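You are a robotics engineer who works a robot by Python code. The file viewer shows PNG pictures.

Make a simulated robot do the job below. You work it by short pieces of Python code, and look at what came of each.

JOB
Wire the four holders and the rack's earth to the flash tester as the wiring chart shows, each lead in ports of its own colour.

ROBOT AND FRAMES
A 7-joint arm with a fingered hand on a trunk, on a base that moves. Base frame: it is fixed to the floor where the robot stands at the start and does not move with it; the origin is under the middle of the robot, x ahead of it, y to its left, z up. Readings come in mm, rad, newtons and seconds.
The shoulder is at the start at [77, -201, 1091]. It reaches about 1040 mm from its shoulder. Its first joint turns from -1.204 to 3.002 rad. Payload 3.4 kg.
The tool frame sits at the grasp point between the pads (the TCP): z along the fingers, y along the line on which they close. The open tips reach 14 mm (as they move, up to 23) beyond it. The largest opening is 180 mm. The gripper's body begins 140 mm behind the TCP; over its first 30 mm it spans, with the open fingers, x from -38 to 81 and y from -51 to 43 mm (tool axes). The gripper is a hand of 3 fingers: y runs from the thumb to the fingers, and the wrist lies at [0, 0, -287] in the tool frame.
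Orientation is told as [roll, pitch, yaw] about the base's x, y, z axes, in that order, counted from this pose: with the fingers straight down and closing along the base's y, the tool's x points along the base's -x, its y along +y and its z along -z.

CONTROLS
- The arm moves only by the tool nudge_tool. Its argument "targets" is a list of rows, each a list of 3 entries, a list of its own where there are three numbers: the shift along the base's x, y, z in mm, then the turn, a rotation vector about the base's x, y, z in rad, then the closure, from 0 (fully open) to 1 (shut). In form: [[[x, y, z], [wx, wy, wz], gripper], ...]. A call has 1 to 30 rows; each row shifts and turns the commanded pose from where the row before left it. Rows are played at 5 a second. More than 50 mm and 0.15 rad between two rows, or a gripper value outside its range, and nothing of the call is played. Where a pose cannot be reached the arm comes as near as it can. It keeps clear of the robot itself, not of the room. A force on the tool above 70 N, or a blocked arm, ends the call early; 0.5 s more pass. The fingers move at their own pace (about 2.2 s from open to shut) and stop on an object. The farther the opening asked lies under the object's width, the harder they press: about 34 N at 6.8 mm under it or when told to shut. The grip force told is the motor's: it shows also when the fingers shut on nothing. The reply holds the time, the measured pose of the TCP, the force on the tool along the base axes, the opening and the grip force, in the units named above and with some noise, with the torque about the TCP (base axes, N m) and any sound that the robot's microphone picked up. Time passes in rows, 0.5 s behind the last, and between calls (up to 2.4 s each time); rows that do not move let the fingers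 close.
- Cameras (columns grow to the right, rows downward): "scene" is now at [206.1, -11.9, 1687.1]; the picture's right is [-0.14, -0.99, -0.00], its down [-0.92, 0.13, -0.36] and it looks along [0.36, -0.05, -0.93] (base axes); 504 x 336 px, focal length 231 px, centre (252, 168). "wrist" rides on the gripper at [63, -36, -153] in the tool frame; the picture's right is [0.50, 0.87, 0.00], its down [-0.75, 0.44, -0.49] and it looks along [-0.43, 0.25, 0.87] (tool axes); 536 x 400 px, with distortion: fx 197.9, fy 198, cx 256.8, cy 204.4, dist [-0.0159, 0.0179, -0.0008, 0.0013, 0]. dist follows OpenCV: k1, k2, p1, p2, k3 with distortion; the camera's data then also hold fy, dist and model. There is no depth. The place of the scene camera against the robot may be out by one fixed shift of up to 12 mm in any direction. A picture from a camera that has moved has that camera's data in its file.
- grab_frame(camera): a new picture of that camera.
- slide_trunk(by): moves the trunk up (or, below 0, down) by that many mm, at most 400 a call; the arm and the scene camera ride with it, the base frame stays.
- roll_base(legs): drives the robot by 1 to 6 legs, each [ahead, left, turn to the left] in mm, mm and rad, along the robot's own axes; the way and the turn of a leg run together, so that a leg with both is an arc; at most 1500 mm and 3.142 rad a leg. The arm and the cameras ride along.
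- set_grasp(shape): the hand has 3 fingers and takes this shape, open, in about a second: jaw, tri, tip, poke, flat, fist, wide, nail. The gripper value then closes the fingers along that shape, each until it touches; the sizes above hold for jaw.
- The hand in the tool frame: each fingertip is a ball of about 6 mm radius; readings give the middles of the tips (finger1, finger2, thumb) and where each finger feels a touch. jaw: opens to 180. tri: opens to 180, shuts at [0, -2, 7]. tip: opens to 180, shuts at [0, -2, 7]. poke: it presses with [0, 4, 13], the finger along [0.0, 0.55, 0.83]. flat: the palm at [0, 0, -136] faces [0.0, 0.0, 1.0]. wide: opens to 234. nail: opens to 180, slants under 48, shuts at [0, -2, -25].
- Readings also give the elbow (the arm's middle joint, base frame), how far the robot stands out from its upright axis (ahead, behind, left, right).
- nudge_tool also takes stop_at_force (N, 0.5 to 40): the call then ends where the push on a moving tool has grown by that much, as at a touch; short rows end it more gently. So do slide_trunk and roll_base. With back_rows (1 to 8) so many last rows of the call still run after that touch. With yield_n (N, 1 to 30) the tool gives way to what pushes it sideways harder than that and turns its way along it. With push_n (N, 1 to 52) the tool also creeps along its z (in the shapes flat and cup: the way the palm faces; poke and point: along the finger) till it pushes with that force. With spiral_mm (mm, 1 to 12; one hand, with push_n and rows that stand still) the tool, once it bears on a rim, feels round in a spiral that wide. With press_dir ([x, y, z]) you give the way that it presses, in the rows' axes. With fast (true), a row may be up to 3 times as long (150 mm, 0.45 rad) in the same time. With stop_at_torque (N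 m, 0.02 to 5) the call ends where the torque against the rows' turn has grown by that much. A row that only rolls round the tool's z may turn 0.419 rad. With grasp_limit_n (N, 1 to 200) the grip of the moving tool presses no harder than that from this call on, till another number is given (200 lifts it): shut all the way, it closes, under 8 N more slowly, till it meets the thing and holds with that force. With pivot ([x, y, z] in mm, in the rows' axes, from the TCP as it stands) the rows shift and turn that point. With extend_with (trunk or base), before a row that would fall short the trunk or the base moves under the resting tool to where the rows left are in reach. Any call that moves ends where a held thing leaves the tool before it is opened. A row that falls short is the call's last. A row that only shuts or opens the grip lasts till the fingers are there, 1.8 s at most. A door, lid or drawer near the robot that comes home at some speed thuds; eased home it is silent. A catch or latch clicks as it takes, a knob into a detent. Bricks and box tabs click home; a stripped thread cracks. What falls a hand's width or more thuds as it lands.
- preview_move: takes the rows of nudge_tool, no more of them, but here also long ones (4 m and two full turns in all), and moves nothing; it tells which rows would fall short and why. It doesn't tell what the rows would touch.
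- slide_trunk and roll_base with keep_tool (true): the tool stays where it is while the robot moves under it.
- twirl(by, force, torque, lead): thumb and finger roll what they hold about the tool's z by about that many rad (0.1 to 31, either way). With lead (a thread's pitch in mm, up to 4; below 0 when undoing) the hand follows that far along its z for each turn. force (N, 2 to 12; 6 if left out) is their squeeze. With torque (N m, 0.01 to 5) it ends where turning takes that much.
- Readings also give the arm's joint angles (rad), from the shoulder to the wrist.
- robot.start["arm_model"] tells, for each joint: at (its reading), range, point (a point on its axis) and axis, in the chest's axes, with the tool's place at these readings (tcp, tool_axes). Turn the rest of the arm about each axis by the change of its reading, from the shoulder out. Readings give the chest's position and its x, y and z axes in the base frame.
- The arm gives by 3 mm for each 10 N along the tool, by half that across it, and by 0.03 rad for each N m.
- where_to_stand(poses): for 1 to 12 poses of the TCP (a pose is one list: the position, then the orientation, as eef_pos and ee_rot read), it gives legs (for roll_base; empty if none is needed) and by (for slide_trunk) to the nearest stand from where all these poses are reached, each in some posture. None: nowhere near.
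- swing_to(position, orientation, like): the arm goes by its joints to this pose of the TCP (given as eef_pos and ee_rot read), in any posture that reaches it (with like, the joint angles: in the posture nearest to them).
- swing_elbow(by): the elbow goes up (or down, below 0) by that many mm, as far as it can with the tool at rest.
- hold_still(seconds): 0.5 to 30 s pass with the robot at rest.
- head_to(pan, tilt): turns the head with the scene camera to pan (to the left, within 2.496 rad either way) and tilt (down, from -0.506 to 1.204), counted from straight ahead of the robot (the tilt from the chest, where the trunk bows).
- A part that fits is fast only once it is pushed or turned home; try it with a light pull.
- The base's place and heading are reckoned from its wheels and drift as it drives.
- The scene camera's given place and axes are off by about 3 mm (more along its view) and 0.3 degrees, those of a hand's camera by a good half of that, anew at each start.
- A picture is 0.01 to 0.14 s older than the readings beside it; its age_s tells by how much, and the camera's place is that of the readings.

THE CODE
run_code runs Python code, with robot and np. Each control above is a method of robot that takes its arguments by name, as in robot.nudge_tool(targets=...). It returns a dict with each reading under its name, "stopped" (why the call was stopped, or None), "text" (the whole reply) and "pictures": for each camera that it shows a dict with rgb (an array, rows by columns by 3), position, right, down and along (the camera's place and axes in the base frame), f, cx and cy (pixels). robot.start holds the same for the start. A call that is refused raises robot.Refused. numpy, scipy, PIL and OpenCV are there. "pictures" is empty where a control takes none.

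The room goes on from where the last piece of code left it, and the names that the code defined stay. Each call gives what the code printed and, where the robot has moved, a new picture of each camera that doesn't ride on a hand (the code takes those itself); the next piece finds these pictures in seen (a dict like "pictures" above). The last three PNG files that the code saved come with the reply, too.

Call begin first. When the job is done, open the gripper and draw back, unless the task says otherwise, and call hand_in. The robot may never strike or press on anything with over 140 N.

Request:
begin()

```text
The code runs in /workdir/runs/start0.
time: 0.0
eef_pos: [403.2, 70.5, 1113.1]
ee_rot: [0.001, 0.001, 0.0]
force: [0.5, 1.1, 0.5]
torque: [-0.01, -0.02, 0.01]
width: 179.9
grip_force: 0.0
shape: jaw
fingertips: [[83.4, 48.5, 6.6], [-83.4, 47.7, 6.7], [-0.3, -95.6, 6.9]]
joint angles: [2.332, 0.258, -1.429, 1.592, -1.002, 1.819, 3.016]
elbow: [393.7, -265.0, 1302.0]
trunk travel left (down, up): [-200.0, 342.0]
robot x, y, heading: [-0.5, -0.1, 0.004]
stands out: [512.0, 256.0, 239.0, 339.0]
chest position: [61.1, -3.0, 1093.9]
chest axes: [[0.9808, 0.0004, -0.1949], [0.0, 1.0, 0.0022], [0.1949, -0.0022, 0.9808]]
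head pan, tilt: [-0.136, 1.201]
at 0 s; pictures: scene
```

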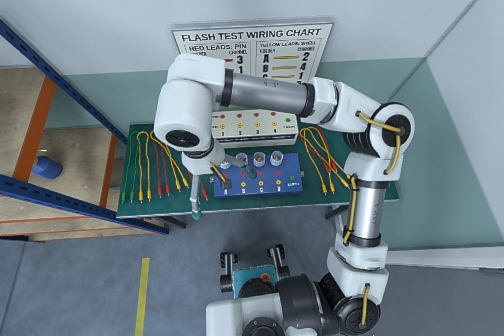

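```python
import numpy as np, cv2
from PIL import Image
print(robot.start.keys())
for k,v in robot.start.items():
    if k not in('pictures','text'): print(k,v)
p=robot.start['pictures']['scene']
print({k:v for k,v in p.items() if k!='rgb'})
r=robot.grab_frame(camera='wrist')
print(r['text'])
w=r['pictures']['wrist']
print({k:v for k,v in w.items() if k!='rgb'})
Image.fromarray(w['rgb']).resize((1072,800),Image.LANCZOS).save('w.png')
Image.fromarray(p['rgb']).resize((1512,1008),Image.LANCZOS).save('s.png')
```

```text
dict_keys(['stopped', 'text', 'time', 'eef_pos', 'ee_rot', 'force', 'torque', 'width', 'grip_force', 'shape', 'fingertips', 'joint angles', 'elbow', 'trunk travel left (down, up)', 'robot x, y, heading', 'stands out', 'chest position', 'chest axes', 'head pan, tilt', 'pictures', 'arm_model'])
stopped None
time 0.0
eef_pos [403.2, 70.5, 1113.1]
ee_rot [0.001, 0.001, 0.0]
force [0.5, 1.1, 0.5]
torque [-0.01, -0.02, 0.01]
width 179.9
grip_force 0.0
shape jaw
fingertips [[83.4, 48.5, 6.6], [-83.4, 47.7, 6.7], [-0.3, -95.6, 6.9]]
joint angles [2.332, 0.258, -1.429, 1.592, -1.002, 1.819, 3.016]
elbow [393.7, -265.0, 1302.0]
trunk travel left (down, up) [-200.0, 342.0]
robot x, y, heading [-0.5, -0.1, 0.004]
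stands out [512.0, 256.0, 239.0, 339.0]
chest position [61.1, -3.0, 1093.9]
chest axes [[0.9808, 0.0004, -0.1949], [0.0, 1.0, 0.0022], [0.1949, -0.0022, 0.9808]]
head pan, tilt [-0.136, 1.201]
arm_model {'at': [2.33124, 0.25796, -1.42908, 1.59122, -1.0013, 1.81846, 3.0168], 'range': [[-1.15192, 2.96706], [-0.40143, 2.56563], [-2.56563, 2.56563], [0.03491, 2.51327], [-2.86234, 2.86234], [-2.00713, 2.00713], [-3.00197, 3.00197]], 'point': [[15.5, -123.6, 0.3], [15.5, -198.6, 0.4], [96.0, -227.9, 77.7], [286.7, -265.5, 267.0], [317.2, -163.6, 318.3], [269.7, 77.2, 368.3], [280.6, 77.0, 314.4]], 'axis': [[-0.0004, -1.0, 0.0022], [0.6922, -0.0019, -0.7217], [0.6977, -0.2539, 0.6698], [-0.7113, -0.1348, 0.6898], [0.0706, 0.9628, 0.261], [-0.9725, 0.1246, -0.1967], [0.1979, -0.0034, -0.9802]], 'slides': [False, False, False, False, False, False, False], 'tcp': [326.5, 76.3, 86.8], 'tool_axes': [[-0.9802, 0.0002, -0.1979], [0.0008, 1.0, -0.0033], [0.1979, -0.0034, -0.9802]]}
{'position': array([ 206.1,  -11.9, 1687.1]), 'right': array([-0.1365, -0.9906, -0.0016]), 'down': array([-0.9248,  0.128 , -0.3584]), 'along': array([ 0.3552, -0.0474, -0.9336]), 'f': 231.1, 'cx': 252.0, 'cy': 168.0, 'age_s': 0.096}
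taken
{'position': array([ 341.2,   36.7, 1265.9]), 'right': array([-0.4998,  0.8662,  0.0019]), 'down': array([0.7548, 0.4344, 0.4916]), 'along': array([ 0.425 ,  0.2471, -0.8708]), 'f': 197.9, 'cx': 256.8, 'cy': 204.4, 'fy': 198.0, 'dist': array([-0.0159,  0.0179, -0.0008,  0.0013,  0.    ]), 'model': 'radial', 'age_s': 0.099}
at 0 s; pictures: w.png, s.png
```

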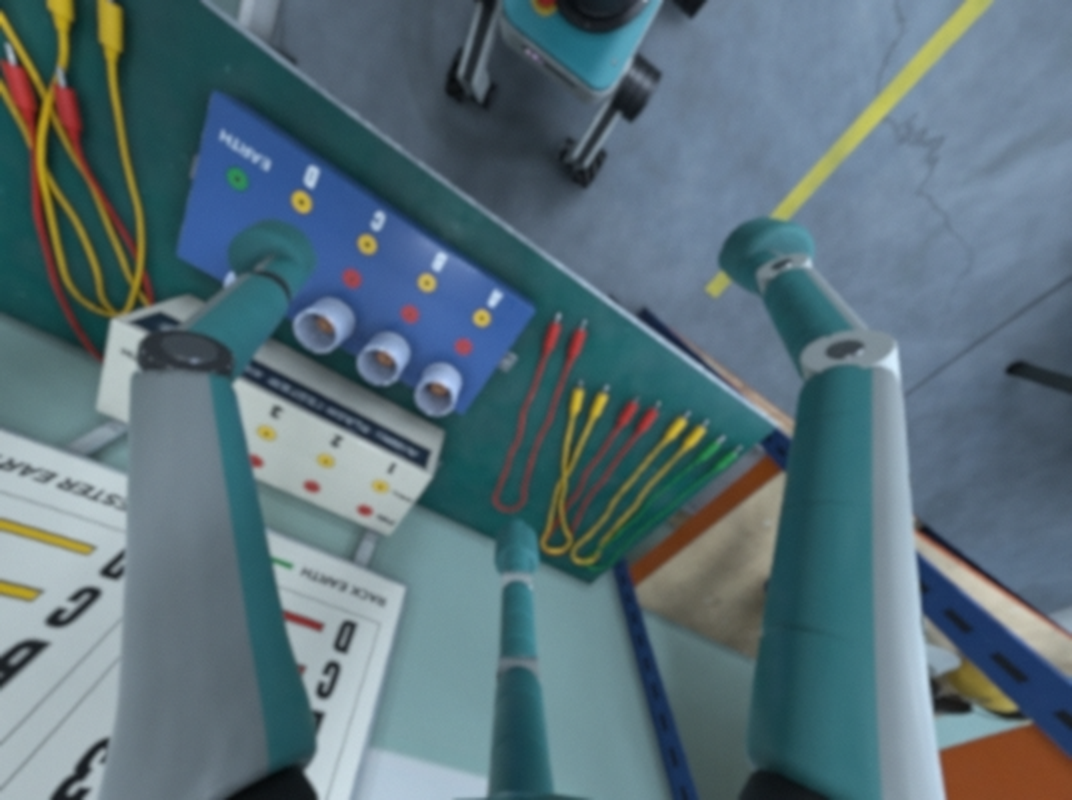

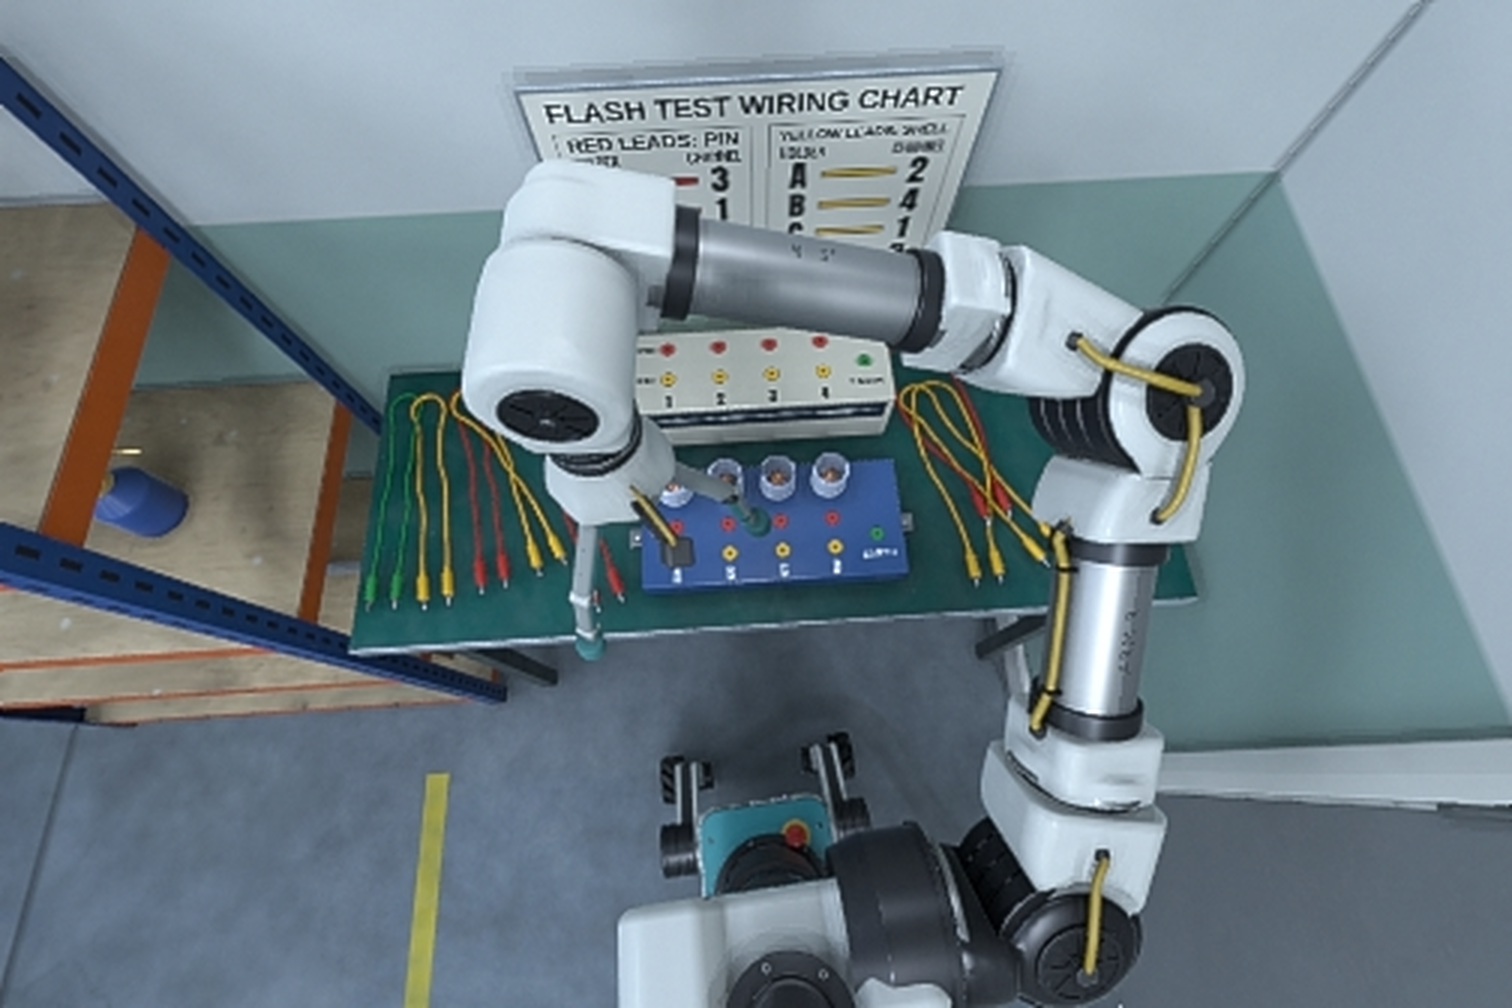

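```python
from scipy.spatial.transform import Rotation as Rot
R0=np.diag([-1.,1,-1])
def rpy2R(rpy): return Rot.from_euler('xyz',rpy).as_matrix()@R0
def R2rpy(R): return Rot.from_matrix(R@R0.T).as_euler('xyz')
def ray(pic,u,v):
    if 'dist' in pic and pic.get('dist') is not None:
        K=np.array([[pic['f'],0,pic['cx']],[0,pic['fy'],pic['cy']],[0,0,1]])
        x,y=cv2.undistortPoints(np.array([[[u,v]]],float),K,np.array(pic['dist'],float))[0,0]
    else:
        x=(u-pic['cx'])/pic['f']; y=(v-pic['cy'])/pic['f']
    d=np.array(pic['along'])+x*np.array(pic['right'])+y*np.array(pic['down'])
    return np.array(pic['position'],float),d/np.linalg.norm(d)
def onz(pic,u,v,z):
    o,d=ray(pic,u,v); return o+d*(z-o[2])/d[2]
def proj(pic,P):
    P=np.atleast_2d(np.array(P,float))-np.array(pic['position'])
    c=np.stack([P@np.array(pic['right']),P@np.array(pic['down']),P@np.array(pic['along'])],1)
    x=c[:,0]/c[:,2];y=c[:,1]/c[:,2]
    if 'dist' in pic:
        k1,k2,p1,p2,k3=pic['dist'];r2=x*x+y*y;f=1+k1*r2+k2*r2*r2+k3*r2**3
        x,y=x*f+2*p1*x*y+p2*(r2+2*x*x),y*f+p1*(r2+2*y*y)+2*p2*x*y
        return np.stack([pic['cx']+pic['f']*x,pic['cy']+pic['fy']*y],1)
    return np.stack([pic['cx']+pic['f']*x,pic['cy']+pic['f']*y],1)
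def tri(obs):
    A=np.zeros((3,3));b=np.zeros(3);rs=[]
    for pic,u,v in obs:
        o,d=ray(pic,u,v);M=np.eye(3)-np.outer(d,d);A+=M;b+=M@o;rs.append((o,M))
    P=np.linalg.solve(A,b)
    return P,[float(np.round(np.linalg.norm(M@(P-o)),1)) for o,M in rs]
np.set_printoptions(precision=3,suppress=True,linewidth=150)
for n,a,b in [('earth',(877,533),(237,179)),('Dy',(835,547),(301,201)),('Cy',(783,550),(367,243)),('By',(730,553),(427,282)),('T1y',(668,379),(381,486)),('T2y',(720,377),(326,461)),('T1r',(668,349),(365,510)),('green tip',(369,606),(738,448)),('corner',(350,652),(775,430)),('red tip',(622,600),(560,315))]:
    print(n,tri([(p,a[0]/3,a[1]/3),(w,b[0]/2,b[1]/2)]))
```

```text
earth (array([ 480.834, -214.568,  791.593]), [1.4, 1.4])
Dy (array([ 470.471, -155.446,  783.744]), [2.3, 2.3])
Cy (array([484.743, -86.994, 751.574]), [3.2, 3.2])
By (array([514.317, -12.054, 671.628]), [4.1, 4.1])
T1y (array([705.714,  48.034, 883.399]), [8.8, 8.8])
T2y (array([706.214, -22.663, 876.17 ]), [7.9, 7.9])
T1r (array([749.661,  43.788, 887.721]), [9.1, 9.1])
green tip (array([453.039, 431.209, 853.003]), [2.9, 2.9])
corner (array([406.398, 455.459, 846.219]), [2.2, 2.2])
red tip (array([395.855, 109.642, 963.023]), [3.6, 3.6])
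at 0 s; pictures: none, as the robot has not moved
```

```python
import pickle
S={'r':robot.start,'g':0.0}
def upd(r):
    S['r']=r; return r
def pose():
    r=S['r']; return np.array(r['eef_pos'],float),rpy2R(r['ee_rot'])
def brief(r):
    print('t',r['time'],'pos',r['eef_pos'],'rot',r['ee_rot'],'F',r['force'],'T',r['torque'],'w',r['width'],'gf',r['grip_force'],'stop',r['stopped'])
def rows_to(P,R,g=None,step=40,astep=0.12,frm=None):
    p0,Ra=pose() if frm is None else frm
    if g is None:g=S['g']
    d=np.array(P,float)-p0; rv=Rot.from_matrix(R@Ra.T).as_rotvec()
    n=int(max(1,np.ceil(np.linalg.norm(d)/step),np.ceil(np.linalg.norm(rv)/astep)))
    return [[(d/n).tolist(),(rv/n).tolist(),float(g)] for _ in range(n)]
def move(P=None,R=None,g=None,step=40,astep=0.12,quiet=False,**kw):
    p0,Ra=pose()
    if P is None:P=p0
    if R is None:R=Ra
    rows=rows_to(P,R,g,step,astep)
    if g is not None:S['g']=g
    for i in range(0,len(rows),30):
        r=upd(robot.nudge_tool(targets=rows[i:i+30],**kw))
        if r['stopped']: break
    if not quiet: brief(r)
    return r
PICS={}
def grab(name,cam='wrist'):
    r=robot.grab_frame(camera=cam); pic=r['pictures'][cam]; pic['tcp']=pose(); PICS[name]=pic; return pic
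def show(pic,fn,s=2,box=None,pts=None,flip=False):
    im=Image.fromarray(pic['rgb'])
    if box is None: box=(0,0,im.width,im.height)
    im=im.crop(box); im=im.resize((int(im.width*s),int(im.height*s)),Image.BICUBIC)
    a=np.array(im)
    if pts is not None:
        for u,v in np.atleast_2d(pts):
            if np.isfinite(u) and abs(u)<5000 and abs(v)<5000:
                cv2.drawMarker(a,(int(round((u-box[0]+.5)*s-.5)),int(round((v-box[1]+.5)*s-.5))),(255,0,255),cv2.MARKER_CROSS,10,1)
    if flip:a=a[::-1,::-1]
    Image.fromarray(np.ascontiguousarray(a)).save(fn)
print(robot.preview_move(targets=[[[0,-400,0],[0,0,-0.52],0]])['text'])
r=move([403,-130,1113],rpy2R([0,0,-0.52]))
print(r['text'])
show(grab('a1'),'w.png',flip=True)
```

```text
every row is in reach
fingertips at the last pose, as now bent (base frame): [[354.0, -245.0, 1107.0], [498.0, -327.0, 1107.0], [354.0, -411.0, 1107.0]]
t 2.8 pos [404.0, -133.5, 1114.5] rot [0.003, 0.001, -0.52] F [-0.1, -0.2, -0.4] T [-0.01, 0.01, 0.02] w 179.9 gf 0.1 stop None
time: 2.8
eef_pos: [404.0, -133.5, 1114.5]
ee_rot: [0.003, 0.001, -0.52]
force: [-0.1, -0.2, -0.4]
torque: [-0.01, 0.01, 0.02]
width: 179.9
grip_force: 0.1
shape: jaw
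fingertips: [[83.4, 48.5, 6.6], [-83.4, 47.7, 6.7], [-0.3, -95.6, 6.9]]
joint angles: [2.889, 0.731, -2.135, 1.871, -0.761, 1.635, 3.018]
elbow: [224.3, -437.7, 1358.4]
joints allow a turn about the tool's z of: [0.0, -6.283]
trunk travel left (down, up): [-200.0, 342.0]
robot x, y, heading: [-0.5, -0.1, 0.004]
stands out: [507.0, 256.0, 239.0, 526.0]
chest position: [61.7, -4.6, 1094.8]
chest axes: [[0.9811, 0.0007, -0.1935], [0.0, 1.0, 0.0038], [0.1935, -0.0038, 0.9811]]
head pan, tilt: [-0.136, 1.201]
at 3 s; pictures: scene, w.png
```

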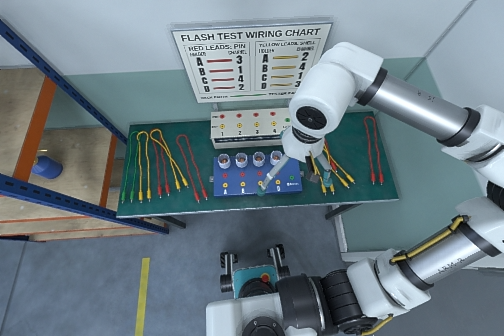

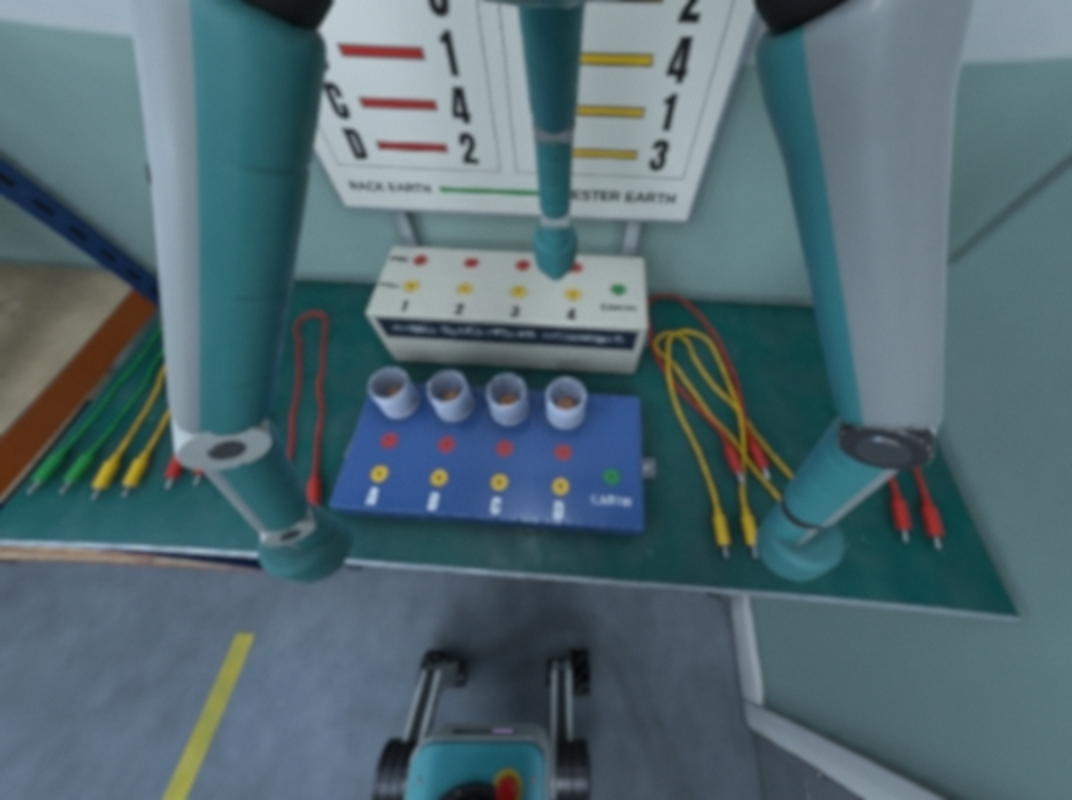

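```python
sc=seen['scene']; PICS['s1']=sc
show(sc,'s.png',s=5,box=(105,10,410,230))
a1=PICS['a1']
def uf(u,v,s=2): # from flipped, enlarged
    return (536*s-1-u+.5)/s-.5,(400*s-1-v+.5)/s-.5
def us(u,v,s=2): return (u+.5)/s-.5,(v+.5)/s-.5
for n,a,b in [('earth',(611,477),(237,179)),('Dy',(560,486),(301,201)),('Cy',(499,482),(367,243)),('By',(439,478),(427,282)),('Ay',(379,474),(482,318)),('Ar',(389,441),(463,346)),('T1y',(411,287),(381,486)),('T2y',(464,289),(326,461)),('T3y',(518,292),(267,433)),('T1r',(420,260),(365,510)),('green tip',(29,492),(738,448))]:
    print(n,tri([(a1,*uf(*a)),(w,*us(*b))]))
```

```text
earth (array([ 467.706, -193.216,  832.436]), [0.4, 0.4])
Dy (array([ 455.956, -135.575,  834.182]), [1.3, 1.3])
Cy (array([460.29 , -67.353, 833.738]), [1.4, 1.4])
By (array([465.599,   1.201, 831.554]), [1.1, 1.1])
Ay (array([470.585,  70.485, 831.145]), [0.6, 0.6])
Ar (array([509.885,  66.597, 833.393]), [0.6, 0.6])
T1y (array([696.355,  55.458, 894.478]), [0.5, 0.5])
T2y (array([691.181, -13.526, 896.257]), [0.5, 0.5])
T3y (array([686.44 , -82.311, 895.928]), [0.4, 0.4])
T1r (array([743.137,  51.715, 895.729]), [1.0, 1.0])
green tip (array([460.404, 470.464, 809.11 ]), [0.9, 0.9])
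at 3 s; pictures: s.png
```

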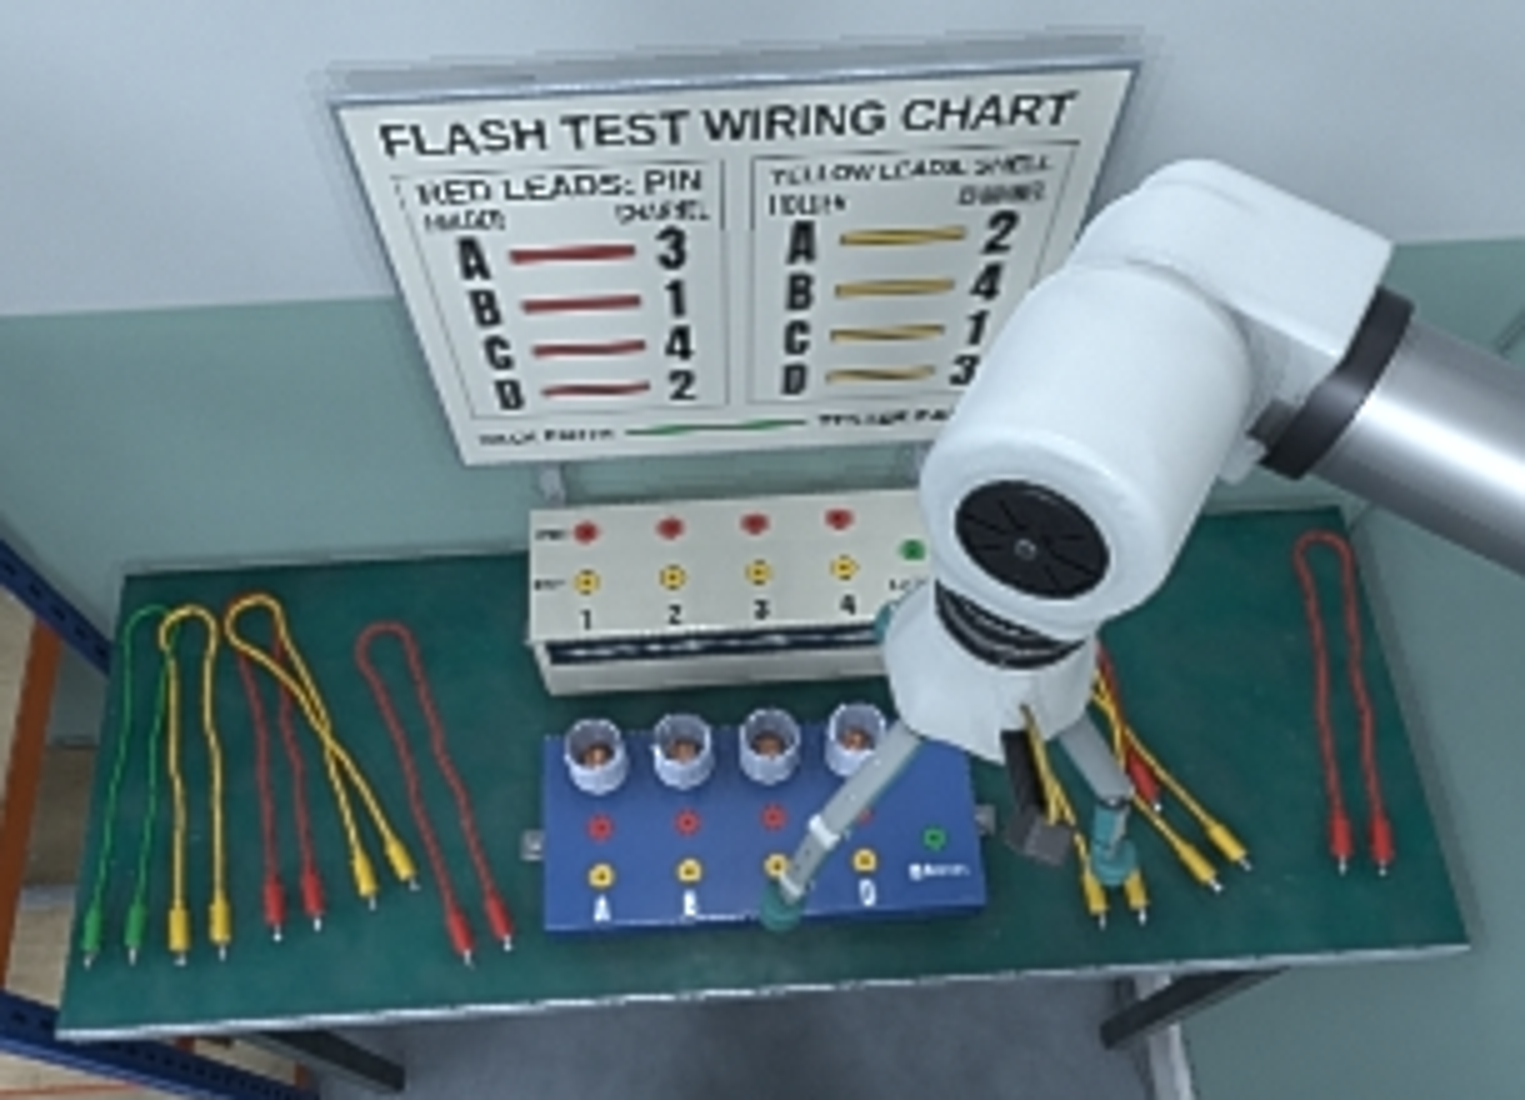

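```python
ims=[]
for shp in ['jaw','tip','nail']:
    if shp!='jaw':
        r=upd(robot.set_grasp(shape=shp))
    row=[]
    for g in [0.5,0.7,0.8,0.9,1.0]:
        r=upd(robot.nudge_tool(targets=[[[0,0,0],[0,0,0],g]]*2)); 
        print(shp,g,r['width'],r['grip_force'],r['fingertips'])
        if g in (0.7,0.9,1.0):
            row.append(grab(f'{shp}{g}')['rgb'][::-1,::-1])
    ims.append(np.hstack(row))
S['g']=1.0
Image.fromarray(np.vstack(ims)).save('w.png')
print(r['text'])
```

```text
jaw 0.5 88.9 0.2 [[44.0, 26.2, 7.2], [-44.0, 25.6, 7.4], [0.0, -50.4, 7.2]]
jaw 0.7 53.1 0.1 [[27.6, 17.0, 7.2], [-27.9, 16.8, 6.2], [0.2, -33.0, 7.3]]
jaw 0.8 34.5 0.0 [[20.8, 12.3, 8.2], [-21.2, 12.2, 8.2], [-0.5, -23.6, 6.5]]
jaw 0.9 17.7 0.0 [[12.8, 6.8, 7.5], [-13.0, 7.3, 7.5], [-0.1, -15.1, 6.5]]
jaw 1.0 0.2 34.1 [[3.3, 4.4, 6.3], [-3.2, 4.9, 6.9], [0.4, -0.2, 4.1]]
tip 0.5 89.5 0.1 [[43.2, 25.4, 7.2], [-43.9, 26.3, 6.8], [-0.1, -51.2, 6.7]]
tip 0.7 52.7 0.1 [[27.9, 16.7, 7.2], [-28.3, 16.4, 7.4], [0.0, -32.9, 8.0]]
tip 0.8 34.9 0.2 [[20.9, 12.0, 6.7], [-20.2, 11.9, 6.5], [0.5, -24.5, 6.6]]
tip 0.9 18.9 0.0 [[12.3, 7.8, 7.1], [-12.9, 7.3, 7.2], [-0.5, -15.2, 7.5]]
tip 1.0 0.0 34.1 [[3.9, 4.9, 7.0], [-3.1, 4.3, 7.2], [0.8, -0.5, 5.5]]
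nail 0.5 89.7 0.0 [[43.8, 24.8, 7.8], [-44.2, 24.6, 7.3], [0.2, -50.4, 7.4]]
nail 0.7 54.1 0.1 [[28.8, 16.6, -16.9], [-29.0, 16.9, -17.1], [0.6, -33.4, -17.8]]
nail 0.8 36.6 0.1 [[21.3, 11.8, -24.4], [-21.3, 11.6, -25.5], [0.2, -23.3, -24.7]]
nail 0.9 17.1 0.2 [[13.1, 7.8, -24.9], [-13.4, 8.7, -24.6], [0.2, -14.2, -23.3]]
nail 1.0 0.0 34.0 [[3.3, 2.6, -26.0], [-3.8, 2.0, -26.1], [-0.2, -3.2, -27.2]]
time: 29.1
eef_pos: [403.5, -131.6, 1116.6]
ee_rot: [0.003, 0.001, -0.52]
force: [-0.3, -1.2, -0.5]
mean force: [-0.16, 0.07, 0.03]
torque: [0.01, 0.02, -0.04]
width: 0.0
grip_force: 34.0
shape: nail
fingertips: [[3.3, 2.6, -26.0], [-3.8, 2.0, -26.1], [-0.2, -3.2, -27.2]]
joint angles: [2.889, 0.728, -2.135, 1.873, -0.759, 1.634, 3.021]
elbow: [222.9, -438.7, 1364.8]
joints allow a turn about the tool's z of: [0.0, -6.283]
trunk travel left (down, up): [-200.0, 342.0]
robot x, y, heading: [-0.5, -0.1, 0.004]
stands out: [506.0, 256.0, 239.0, 526.0]
chest position: [61.7, -4.8, 1094.8]
chest axes: [[0.9811, 0.0008, -0.1935], [0.0, 1.0, 0.004], [0.1935, -0.0039, 0.9811]]
head pan, tilt: [-0.136, 1.201]
at 29 s; pictures: scene, w.png
```

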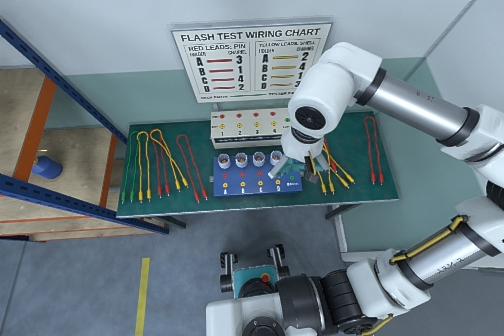

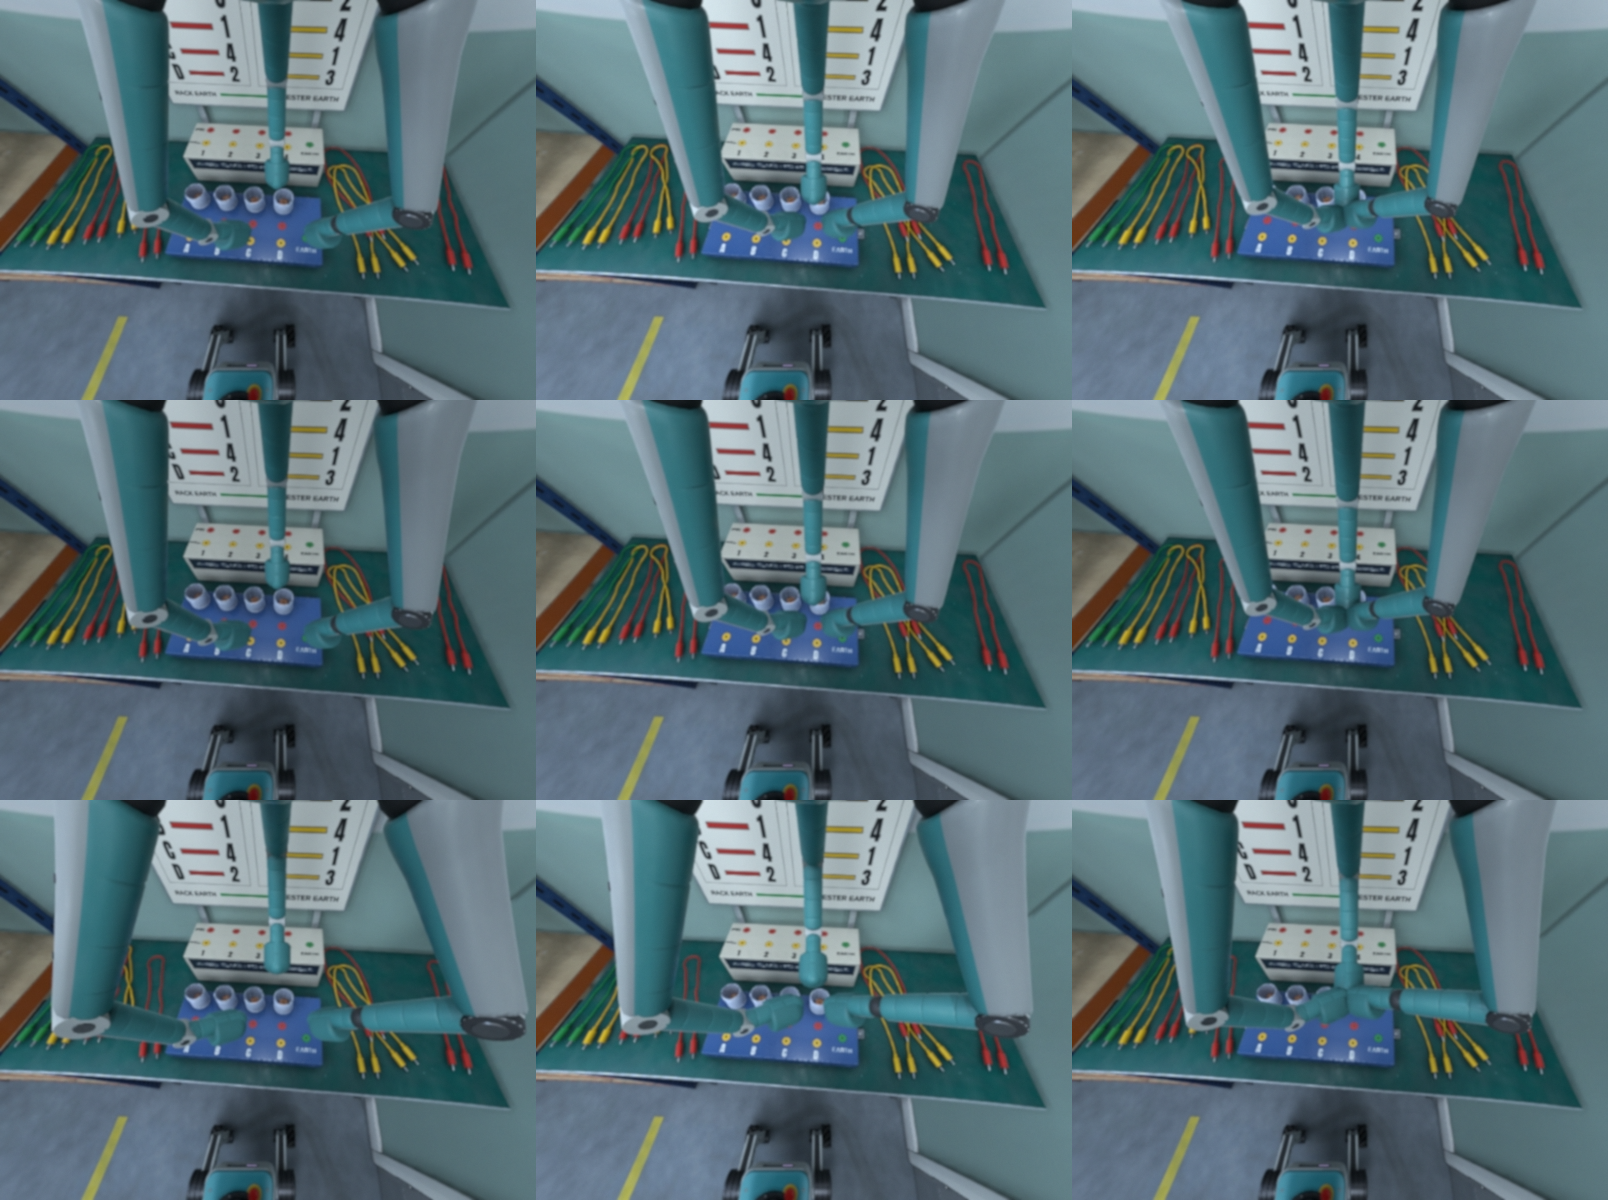

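```python
r=upd(robot.set_grasp(shape='jaw')); S['g']=0
r=upd(robot.nudge_tool(targets=[[[0,0,0],[0,0,0],0.9]]*2)); S['g']=0.9
print(r['fingertips'])
pic=grab('j9')
show(pic,'w.png',s=3,flip=True)
# camera in tool frame
P,R=pose()
print((pic['position']-P)@R, pic['right']@R, pic['down']@R, pic['along']@R)
tips=np.array(r['fingertips'])@R.T+P
show(pic,'w2.png',s=8,box=(190,130,340,260),pts=proj(pic,tips),flip=True)
```

```text
[[13.6, 7.8, 6.7], [-13.3, 7.6, 6.8], [0.1, -15.0, 7.4]]
[  62.214  -34.845 -152.843] [ 0.5    0.866 -0.002] [-0.754  0.435 -0.492] [-0.425  0.248  0.87 ]
at 33 s; pictures: scene, w.png, w2.png
```

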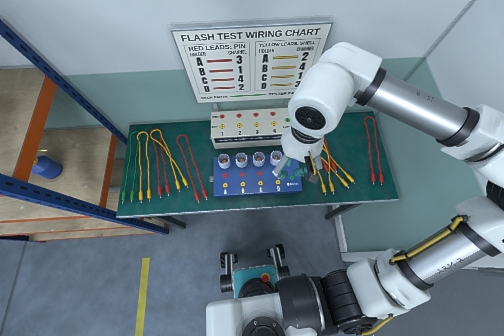

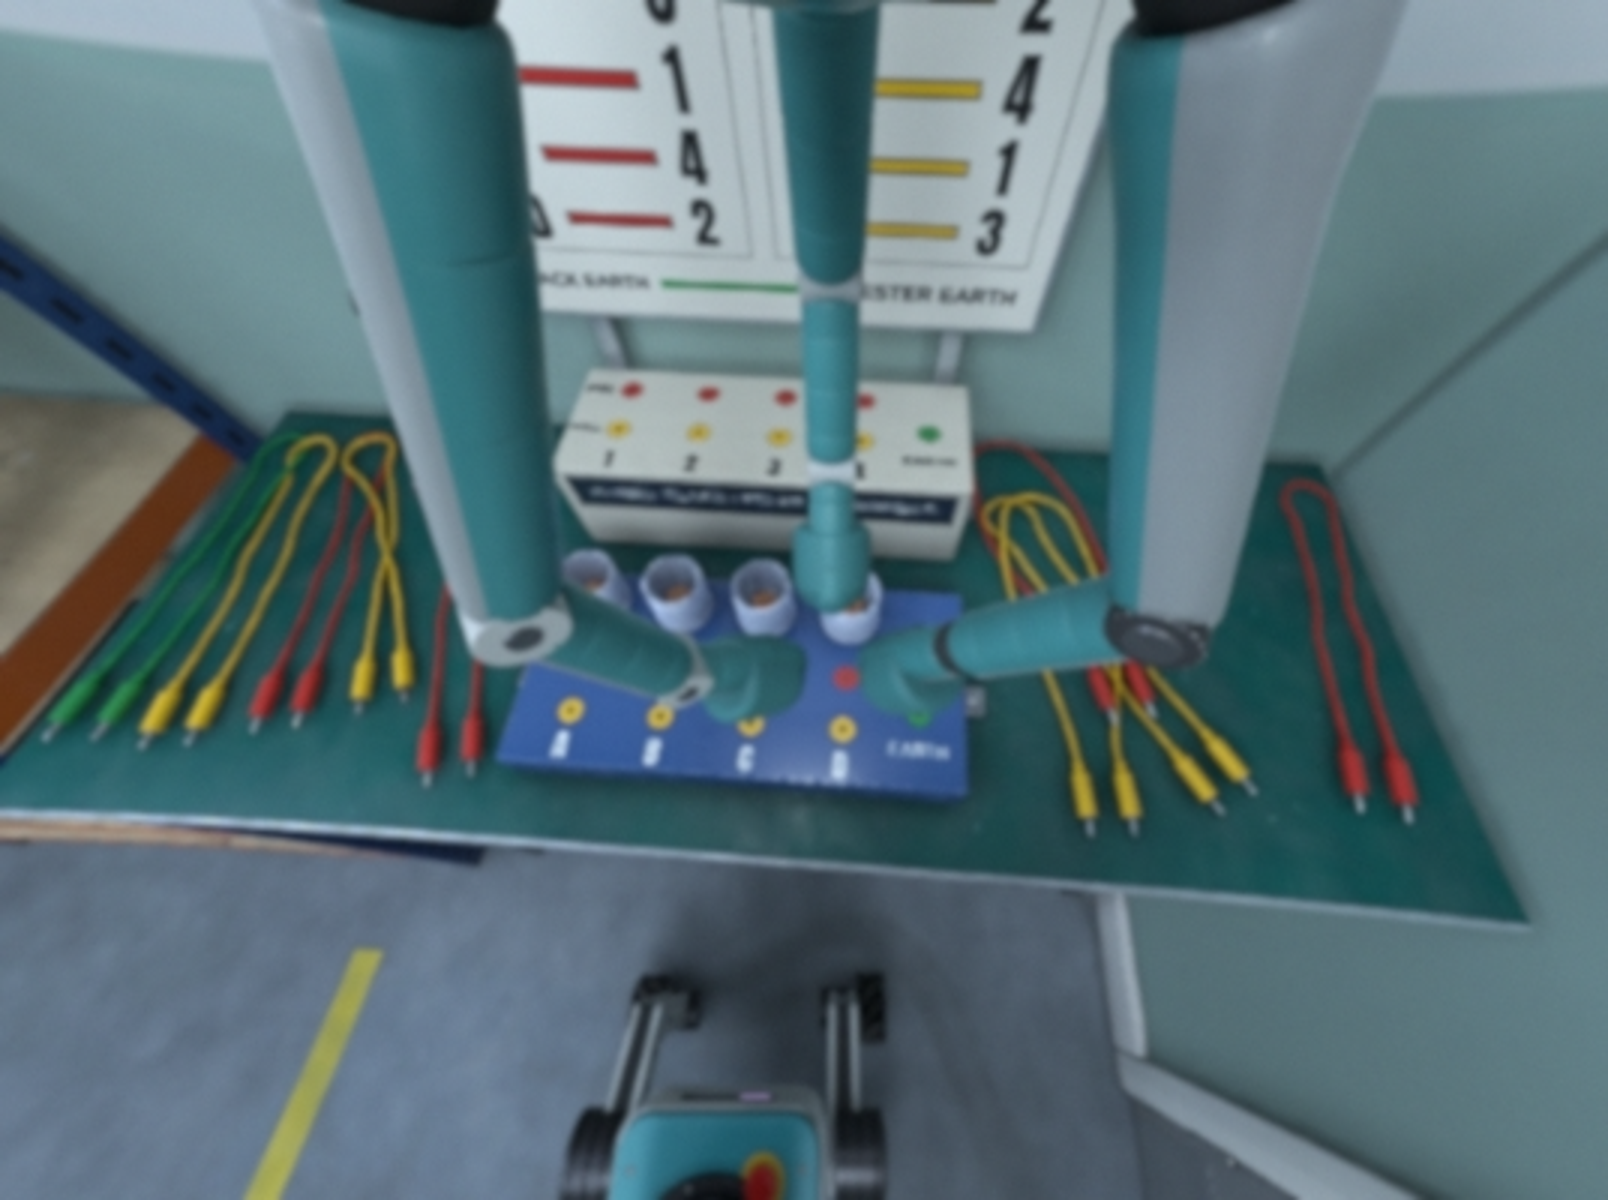

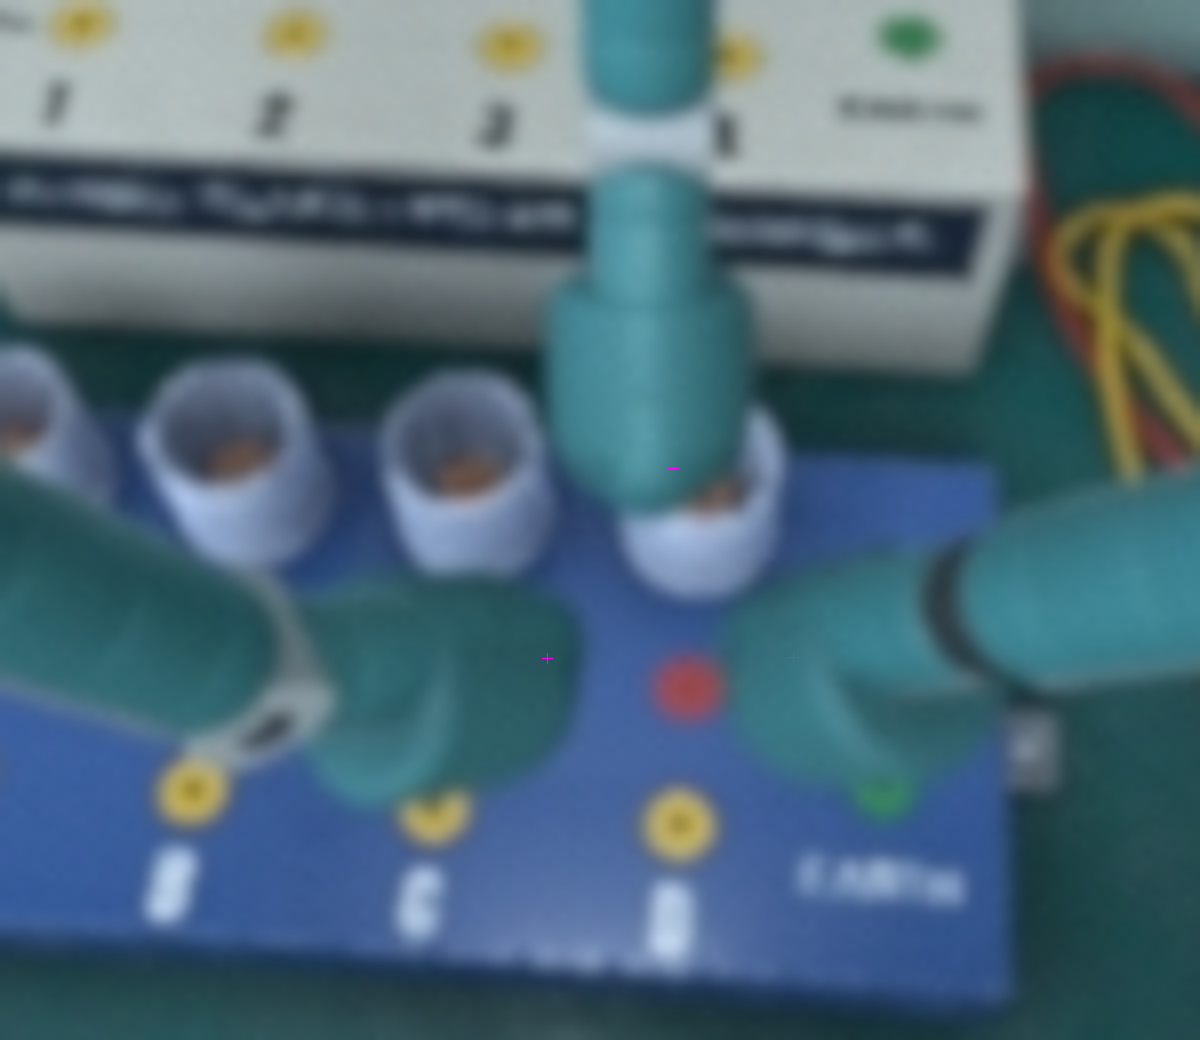

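```python
CAMT=dict(position=np.array([62.4,-35.2,-152.9]),right=np.array([0.5,0.866,-0.002]),down=np.array([-0.754,0.435,-0.492]),along=np.array([-0.425,0.248,0.87]),f=197.9,fy=198.0,cx=256.8,cy=204.4,dist=np.array([-0.0159,0.0179,-0.0008,0.0013,0]))
def onplane(pic,u,v,n,c=0):
    o,d=ray(pic,u,v); n=np.array(n,float); return o+d*(c-o@n)/(d@n)
e1=np.array([np.cos(np.pi/6),np.sin(np.pi/6),0]);n1=np.array([-.5,.866,0])
for nm,uv in [('knuckle',(515,615)),('dist',(690,668)),('base',(390,20)),('tipend',(805,670))]:
    Q=onplane(CAMT,*uf(*uv,3),n1); print(nm,Q@e1,Q[2])
for nm,uv in [('knuckle',(1160,610)),('dist',(950,645)),('base',(1260,20)),('tipend',(860,680))]:
    Q=onplane(CAMT,*uf(*uv,3),[1,0,0]); print(nm,-Q[1],Q[2])
for nm,uv in [('redL1tip',(427,783)),('redL1 body',(430,745)),('redL2',(472,735)),('redL2tip',(472,773)),('R1',(1352,770)),('R2',(1402,780))]:
    print(nm,onz(pic,*uf(*uv,3),807))
r=move([440,150,1113],rpy2R([0,0,-0.52]))
r=move([440,170,930],rpy2R([0,0,-0.52]),g=0.6)
print(r['text'])
show(grab('b1'),'w.png',s=3,flip=True)
```

```text
knuckle 59.46511600439982 -69.27107509547119
dist 40.50504840714015 -22.620838635126972
base 35.88555465535314 -136.2193422641033
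tipend 11.940917081602247 15.281396384809483
knuckle 58.201177536316635 -69.54246981635237
dist 30.04195243195623 -23.85658542018851
base 33.38494030118853 -135.85436763267208
tipend 7.788571978050943 29.458583304797457
redL1tip [421.798 179.916 807.   ]
redL1 body [450.361 187.526 807.   ]
redL2 [458.192 157.201 807.   ]
redL2tip [429.133 148.226 807.   ]
R1 [ 433.196 -521.216  807.   ]
R2 [ 426.368 -554.74   807.   ]
t 35.3 pos [440.0, 155.3, 1113.5] rot [-0.006, 0.001, -0.52] F [-0.5, -0.2, 0.5] T [-0.01, 0.0, 0.02] w 18.2 gf 0.1 stop None
t 37.0 pos [437.2, 168.9, 927.7] rot [-0.001, -0.003, -0.523] F [0.2, 0.6, -0.6] T [0.01, 0.0, -0.01] w 71.7 gf 0.1 stop None
time: 37.0
eef_pos: [437.2, 168.9, 927.7]
ee_rot: [-0.001, -0.003, -0.523]
force: [0.2, 0.6, -0.6]
torque: [0.01, 0.0, -0.01]
width: 71.7
grip_force: 0.1
shape: jaw
fingertips: [[36.8, 21.6, 7.3], [-37.1, 21.6, 6.7], [-0.1, -42.4, 7.7]]
joint angles: [2.78, -0.182, -2.384, 1.688, -0.314, 0.949, 3.018]
elbow: [294.6, -110.6, 1400.7]
joints allow a turn about the tool's z of: [0.175, -6.283]
trunk travel left (down, up): [-200.0, 342.0]
robot x, y, heading: [-0.5, -0.1, 0.004]
stands out: [548.0, 256.0, 242.0, 270.0]
chest position: [60.6, -1.4, 1094.4]
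chest axes: [[0.9812, 0.0001, -0.1932], [0.0, 1.0, 0.0007], [0.1932, -0.0007, 0.9812]]
head pan, tilt: [-0.136, 1.201]
at 37 s; pictures: scene, w.png
```

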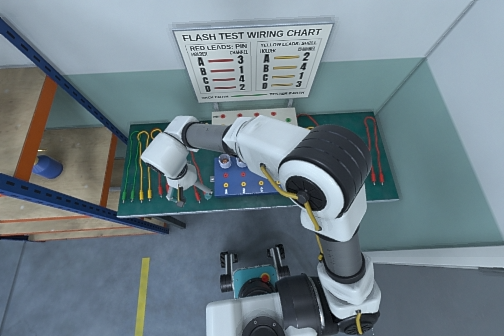

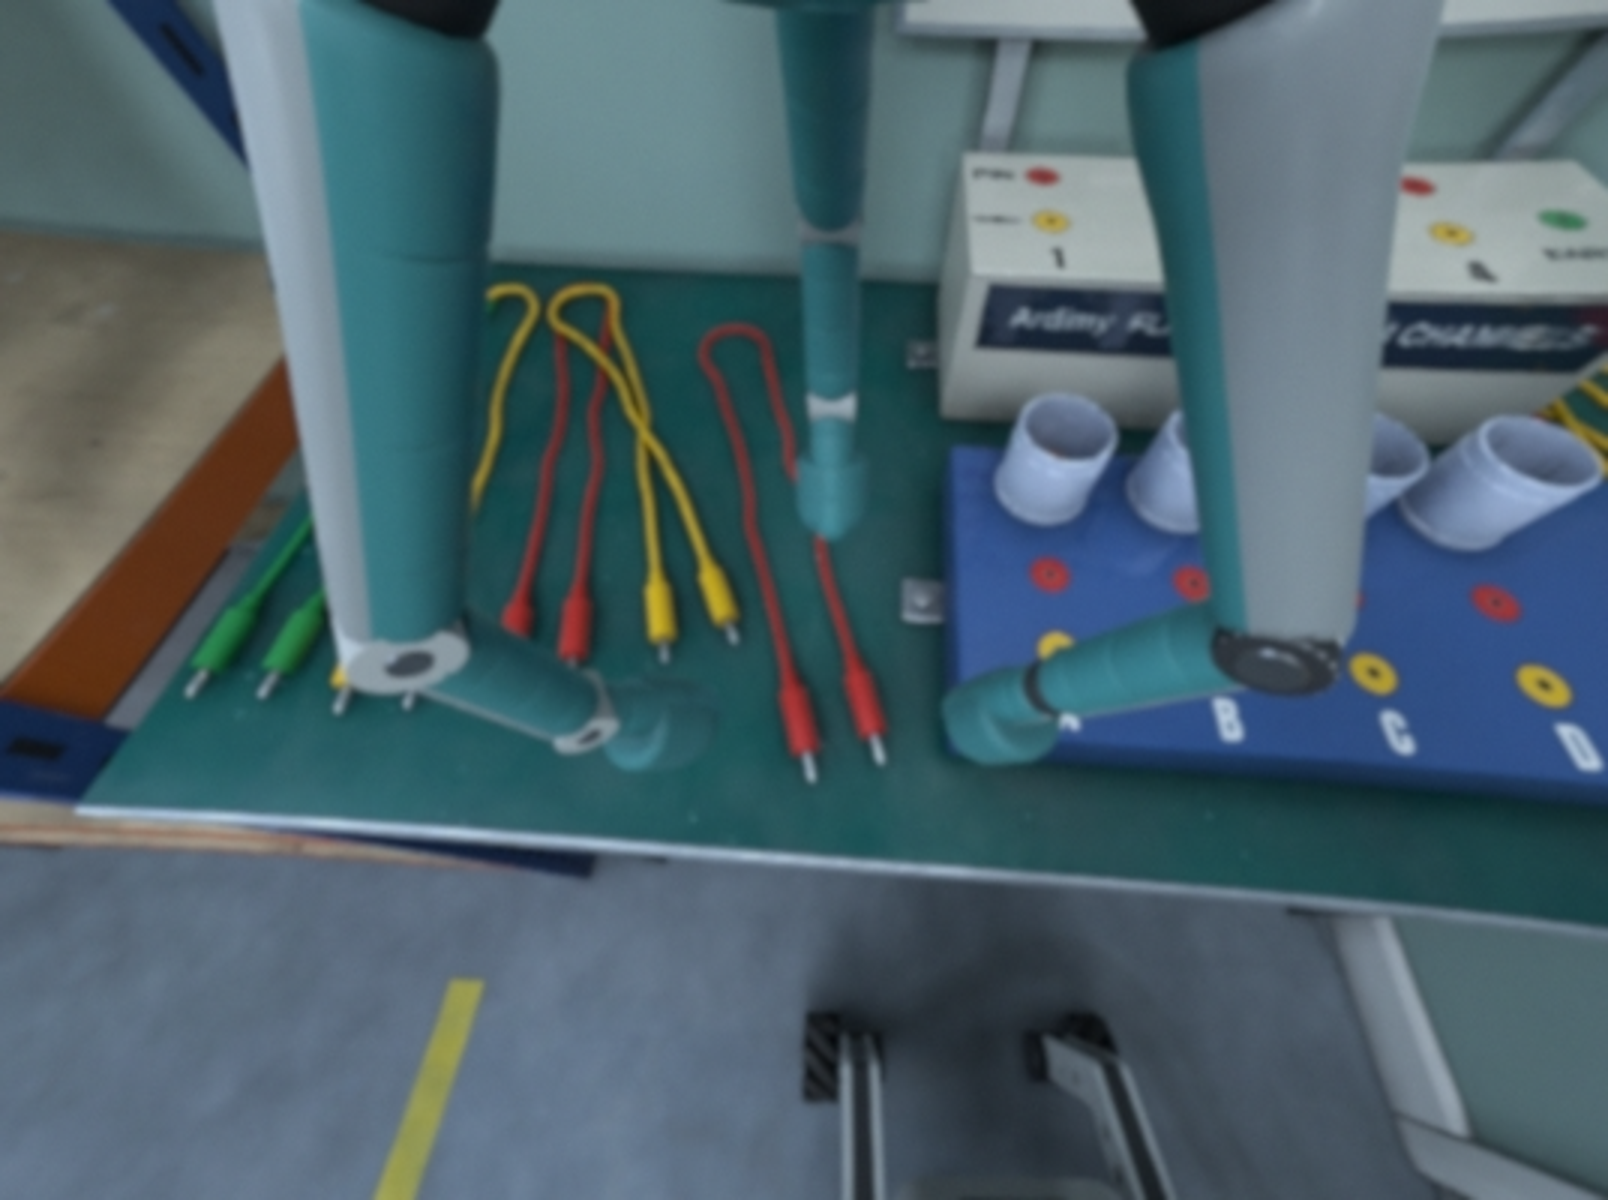

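```python
b1=PICS['b1']
r=move([430,190,860],rpy2R([0,0,-0.52]),g=0.6,step=20)
b2=grab('b2')
def ortho(pic,z,xr,yr,s=4,fn=None,pts=None,grid=10):
    # top view: up = +x, left = +y
    xs=np.arange(xr[1],xr[0],-1/s);ys=np.arange(yr[1],yr[0],-1/s)
    X,Y=np.meshgrid(xs,ys,indexing='ij')
    uv=proj(pic,np.stack([X.ravel(),Y.ravel(),np.full(X.size,z)],1)).reshape(*X.shape,2).astype(np.float32)
    a=cv2.remap(np.ascontiguousarray(pic['rgb']),uv[...,0],uv[...,1],cv2.INTER_CUBIC)
    if grid:
        for x in np.arange(np.ceil(xr[0]/grid)*grid,xr[1],grid):
            i=int((xr[1]-x)*s);cv2.line(a,(0,i),(8,i),(255,255,255),1);cv2.putText(a,str(int(x)),(10,i+4),0,0.4,(255,255,255),1)
        for y in np.arange(np.ceil(yr[0]/grid)*grid,yr[1],grid):
            j=int((yr[1]-y)*s);cv2.line(a,(j,0),(j,8),(255,255,255),1);cv2.putText(a,str(int(y)),(j-12,20),0,0.4,(255,255,255),1)
    if pts is not None:
        for q in pts: cv2.drawMarker(a,(int(round((yr[1]-q[1])*s)),int(round((xr[1]-q[0])*s))),(255,0,255),cv2.MARKER_CROSS,10,1)
    if fn: Image.fromarray(a).save(fn)
    return a
A=ortho(b1,807,(400,510),(120,230),s=7);B=ortho(b2,807,(400,510),(120,230),s=7)
Image.fromarray(np.hstack([A,B])).save('o.png')
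show(b2,'w.png',s=3,flip=True)
ortho(b1,803,(380,860),(-100,500),s=2,fn='o2.png',grid=50);
```

```text
t 38.4 pos [431.4, 189.1, 858.8] rot [0.001, -0.001, -0.523] F [-0.2, 0.1, -0.5] T [0.0, -0.01, 0.0] w 71.7 gf 0.0 stop None
at 38 s; pictures: scene, o.png, w.png, o2.png
```

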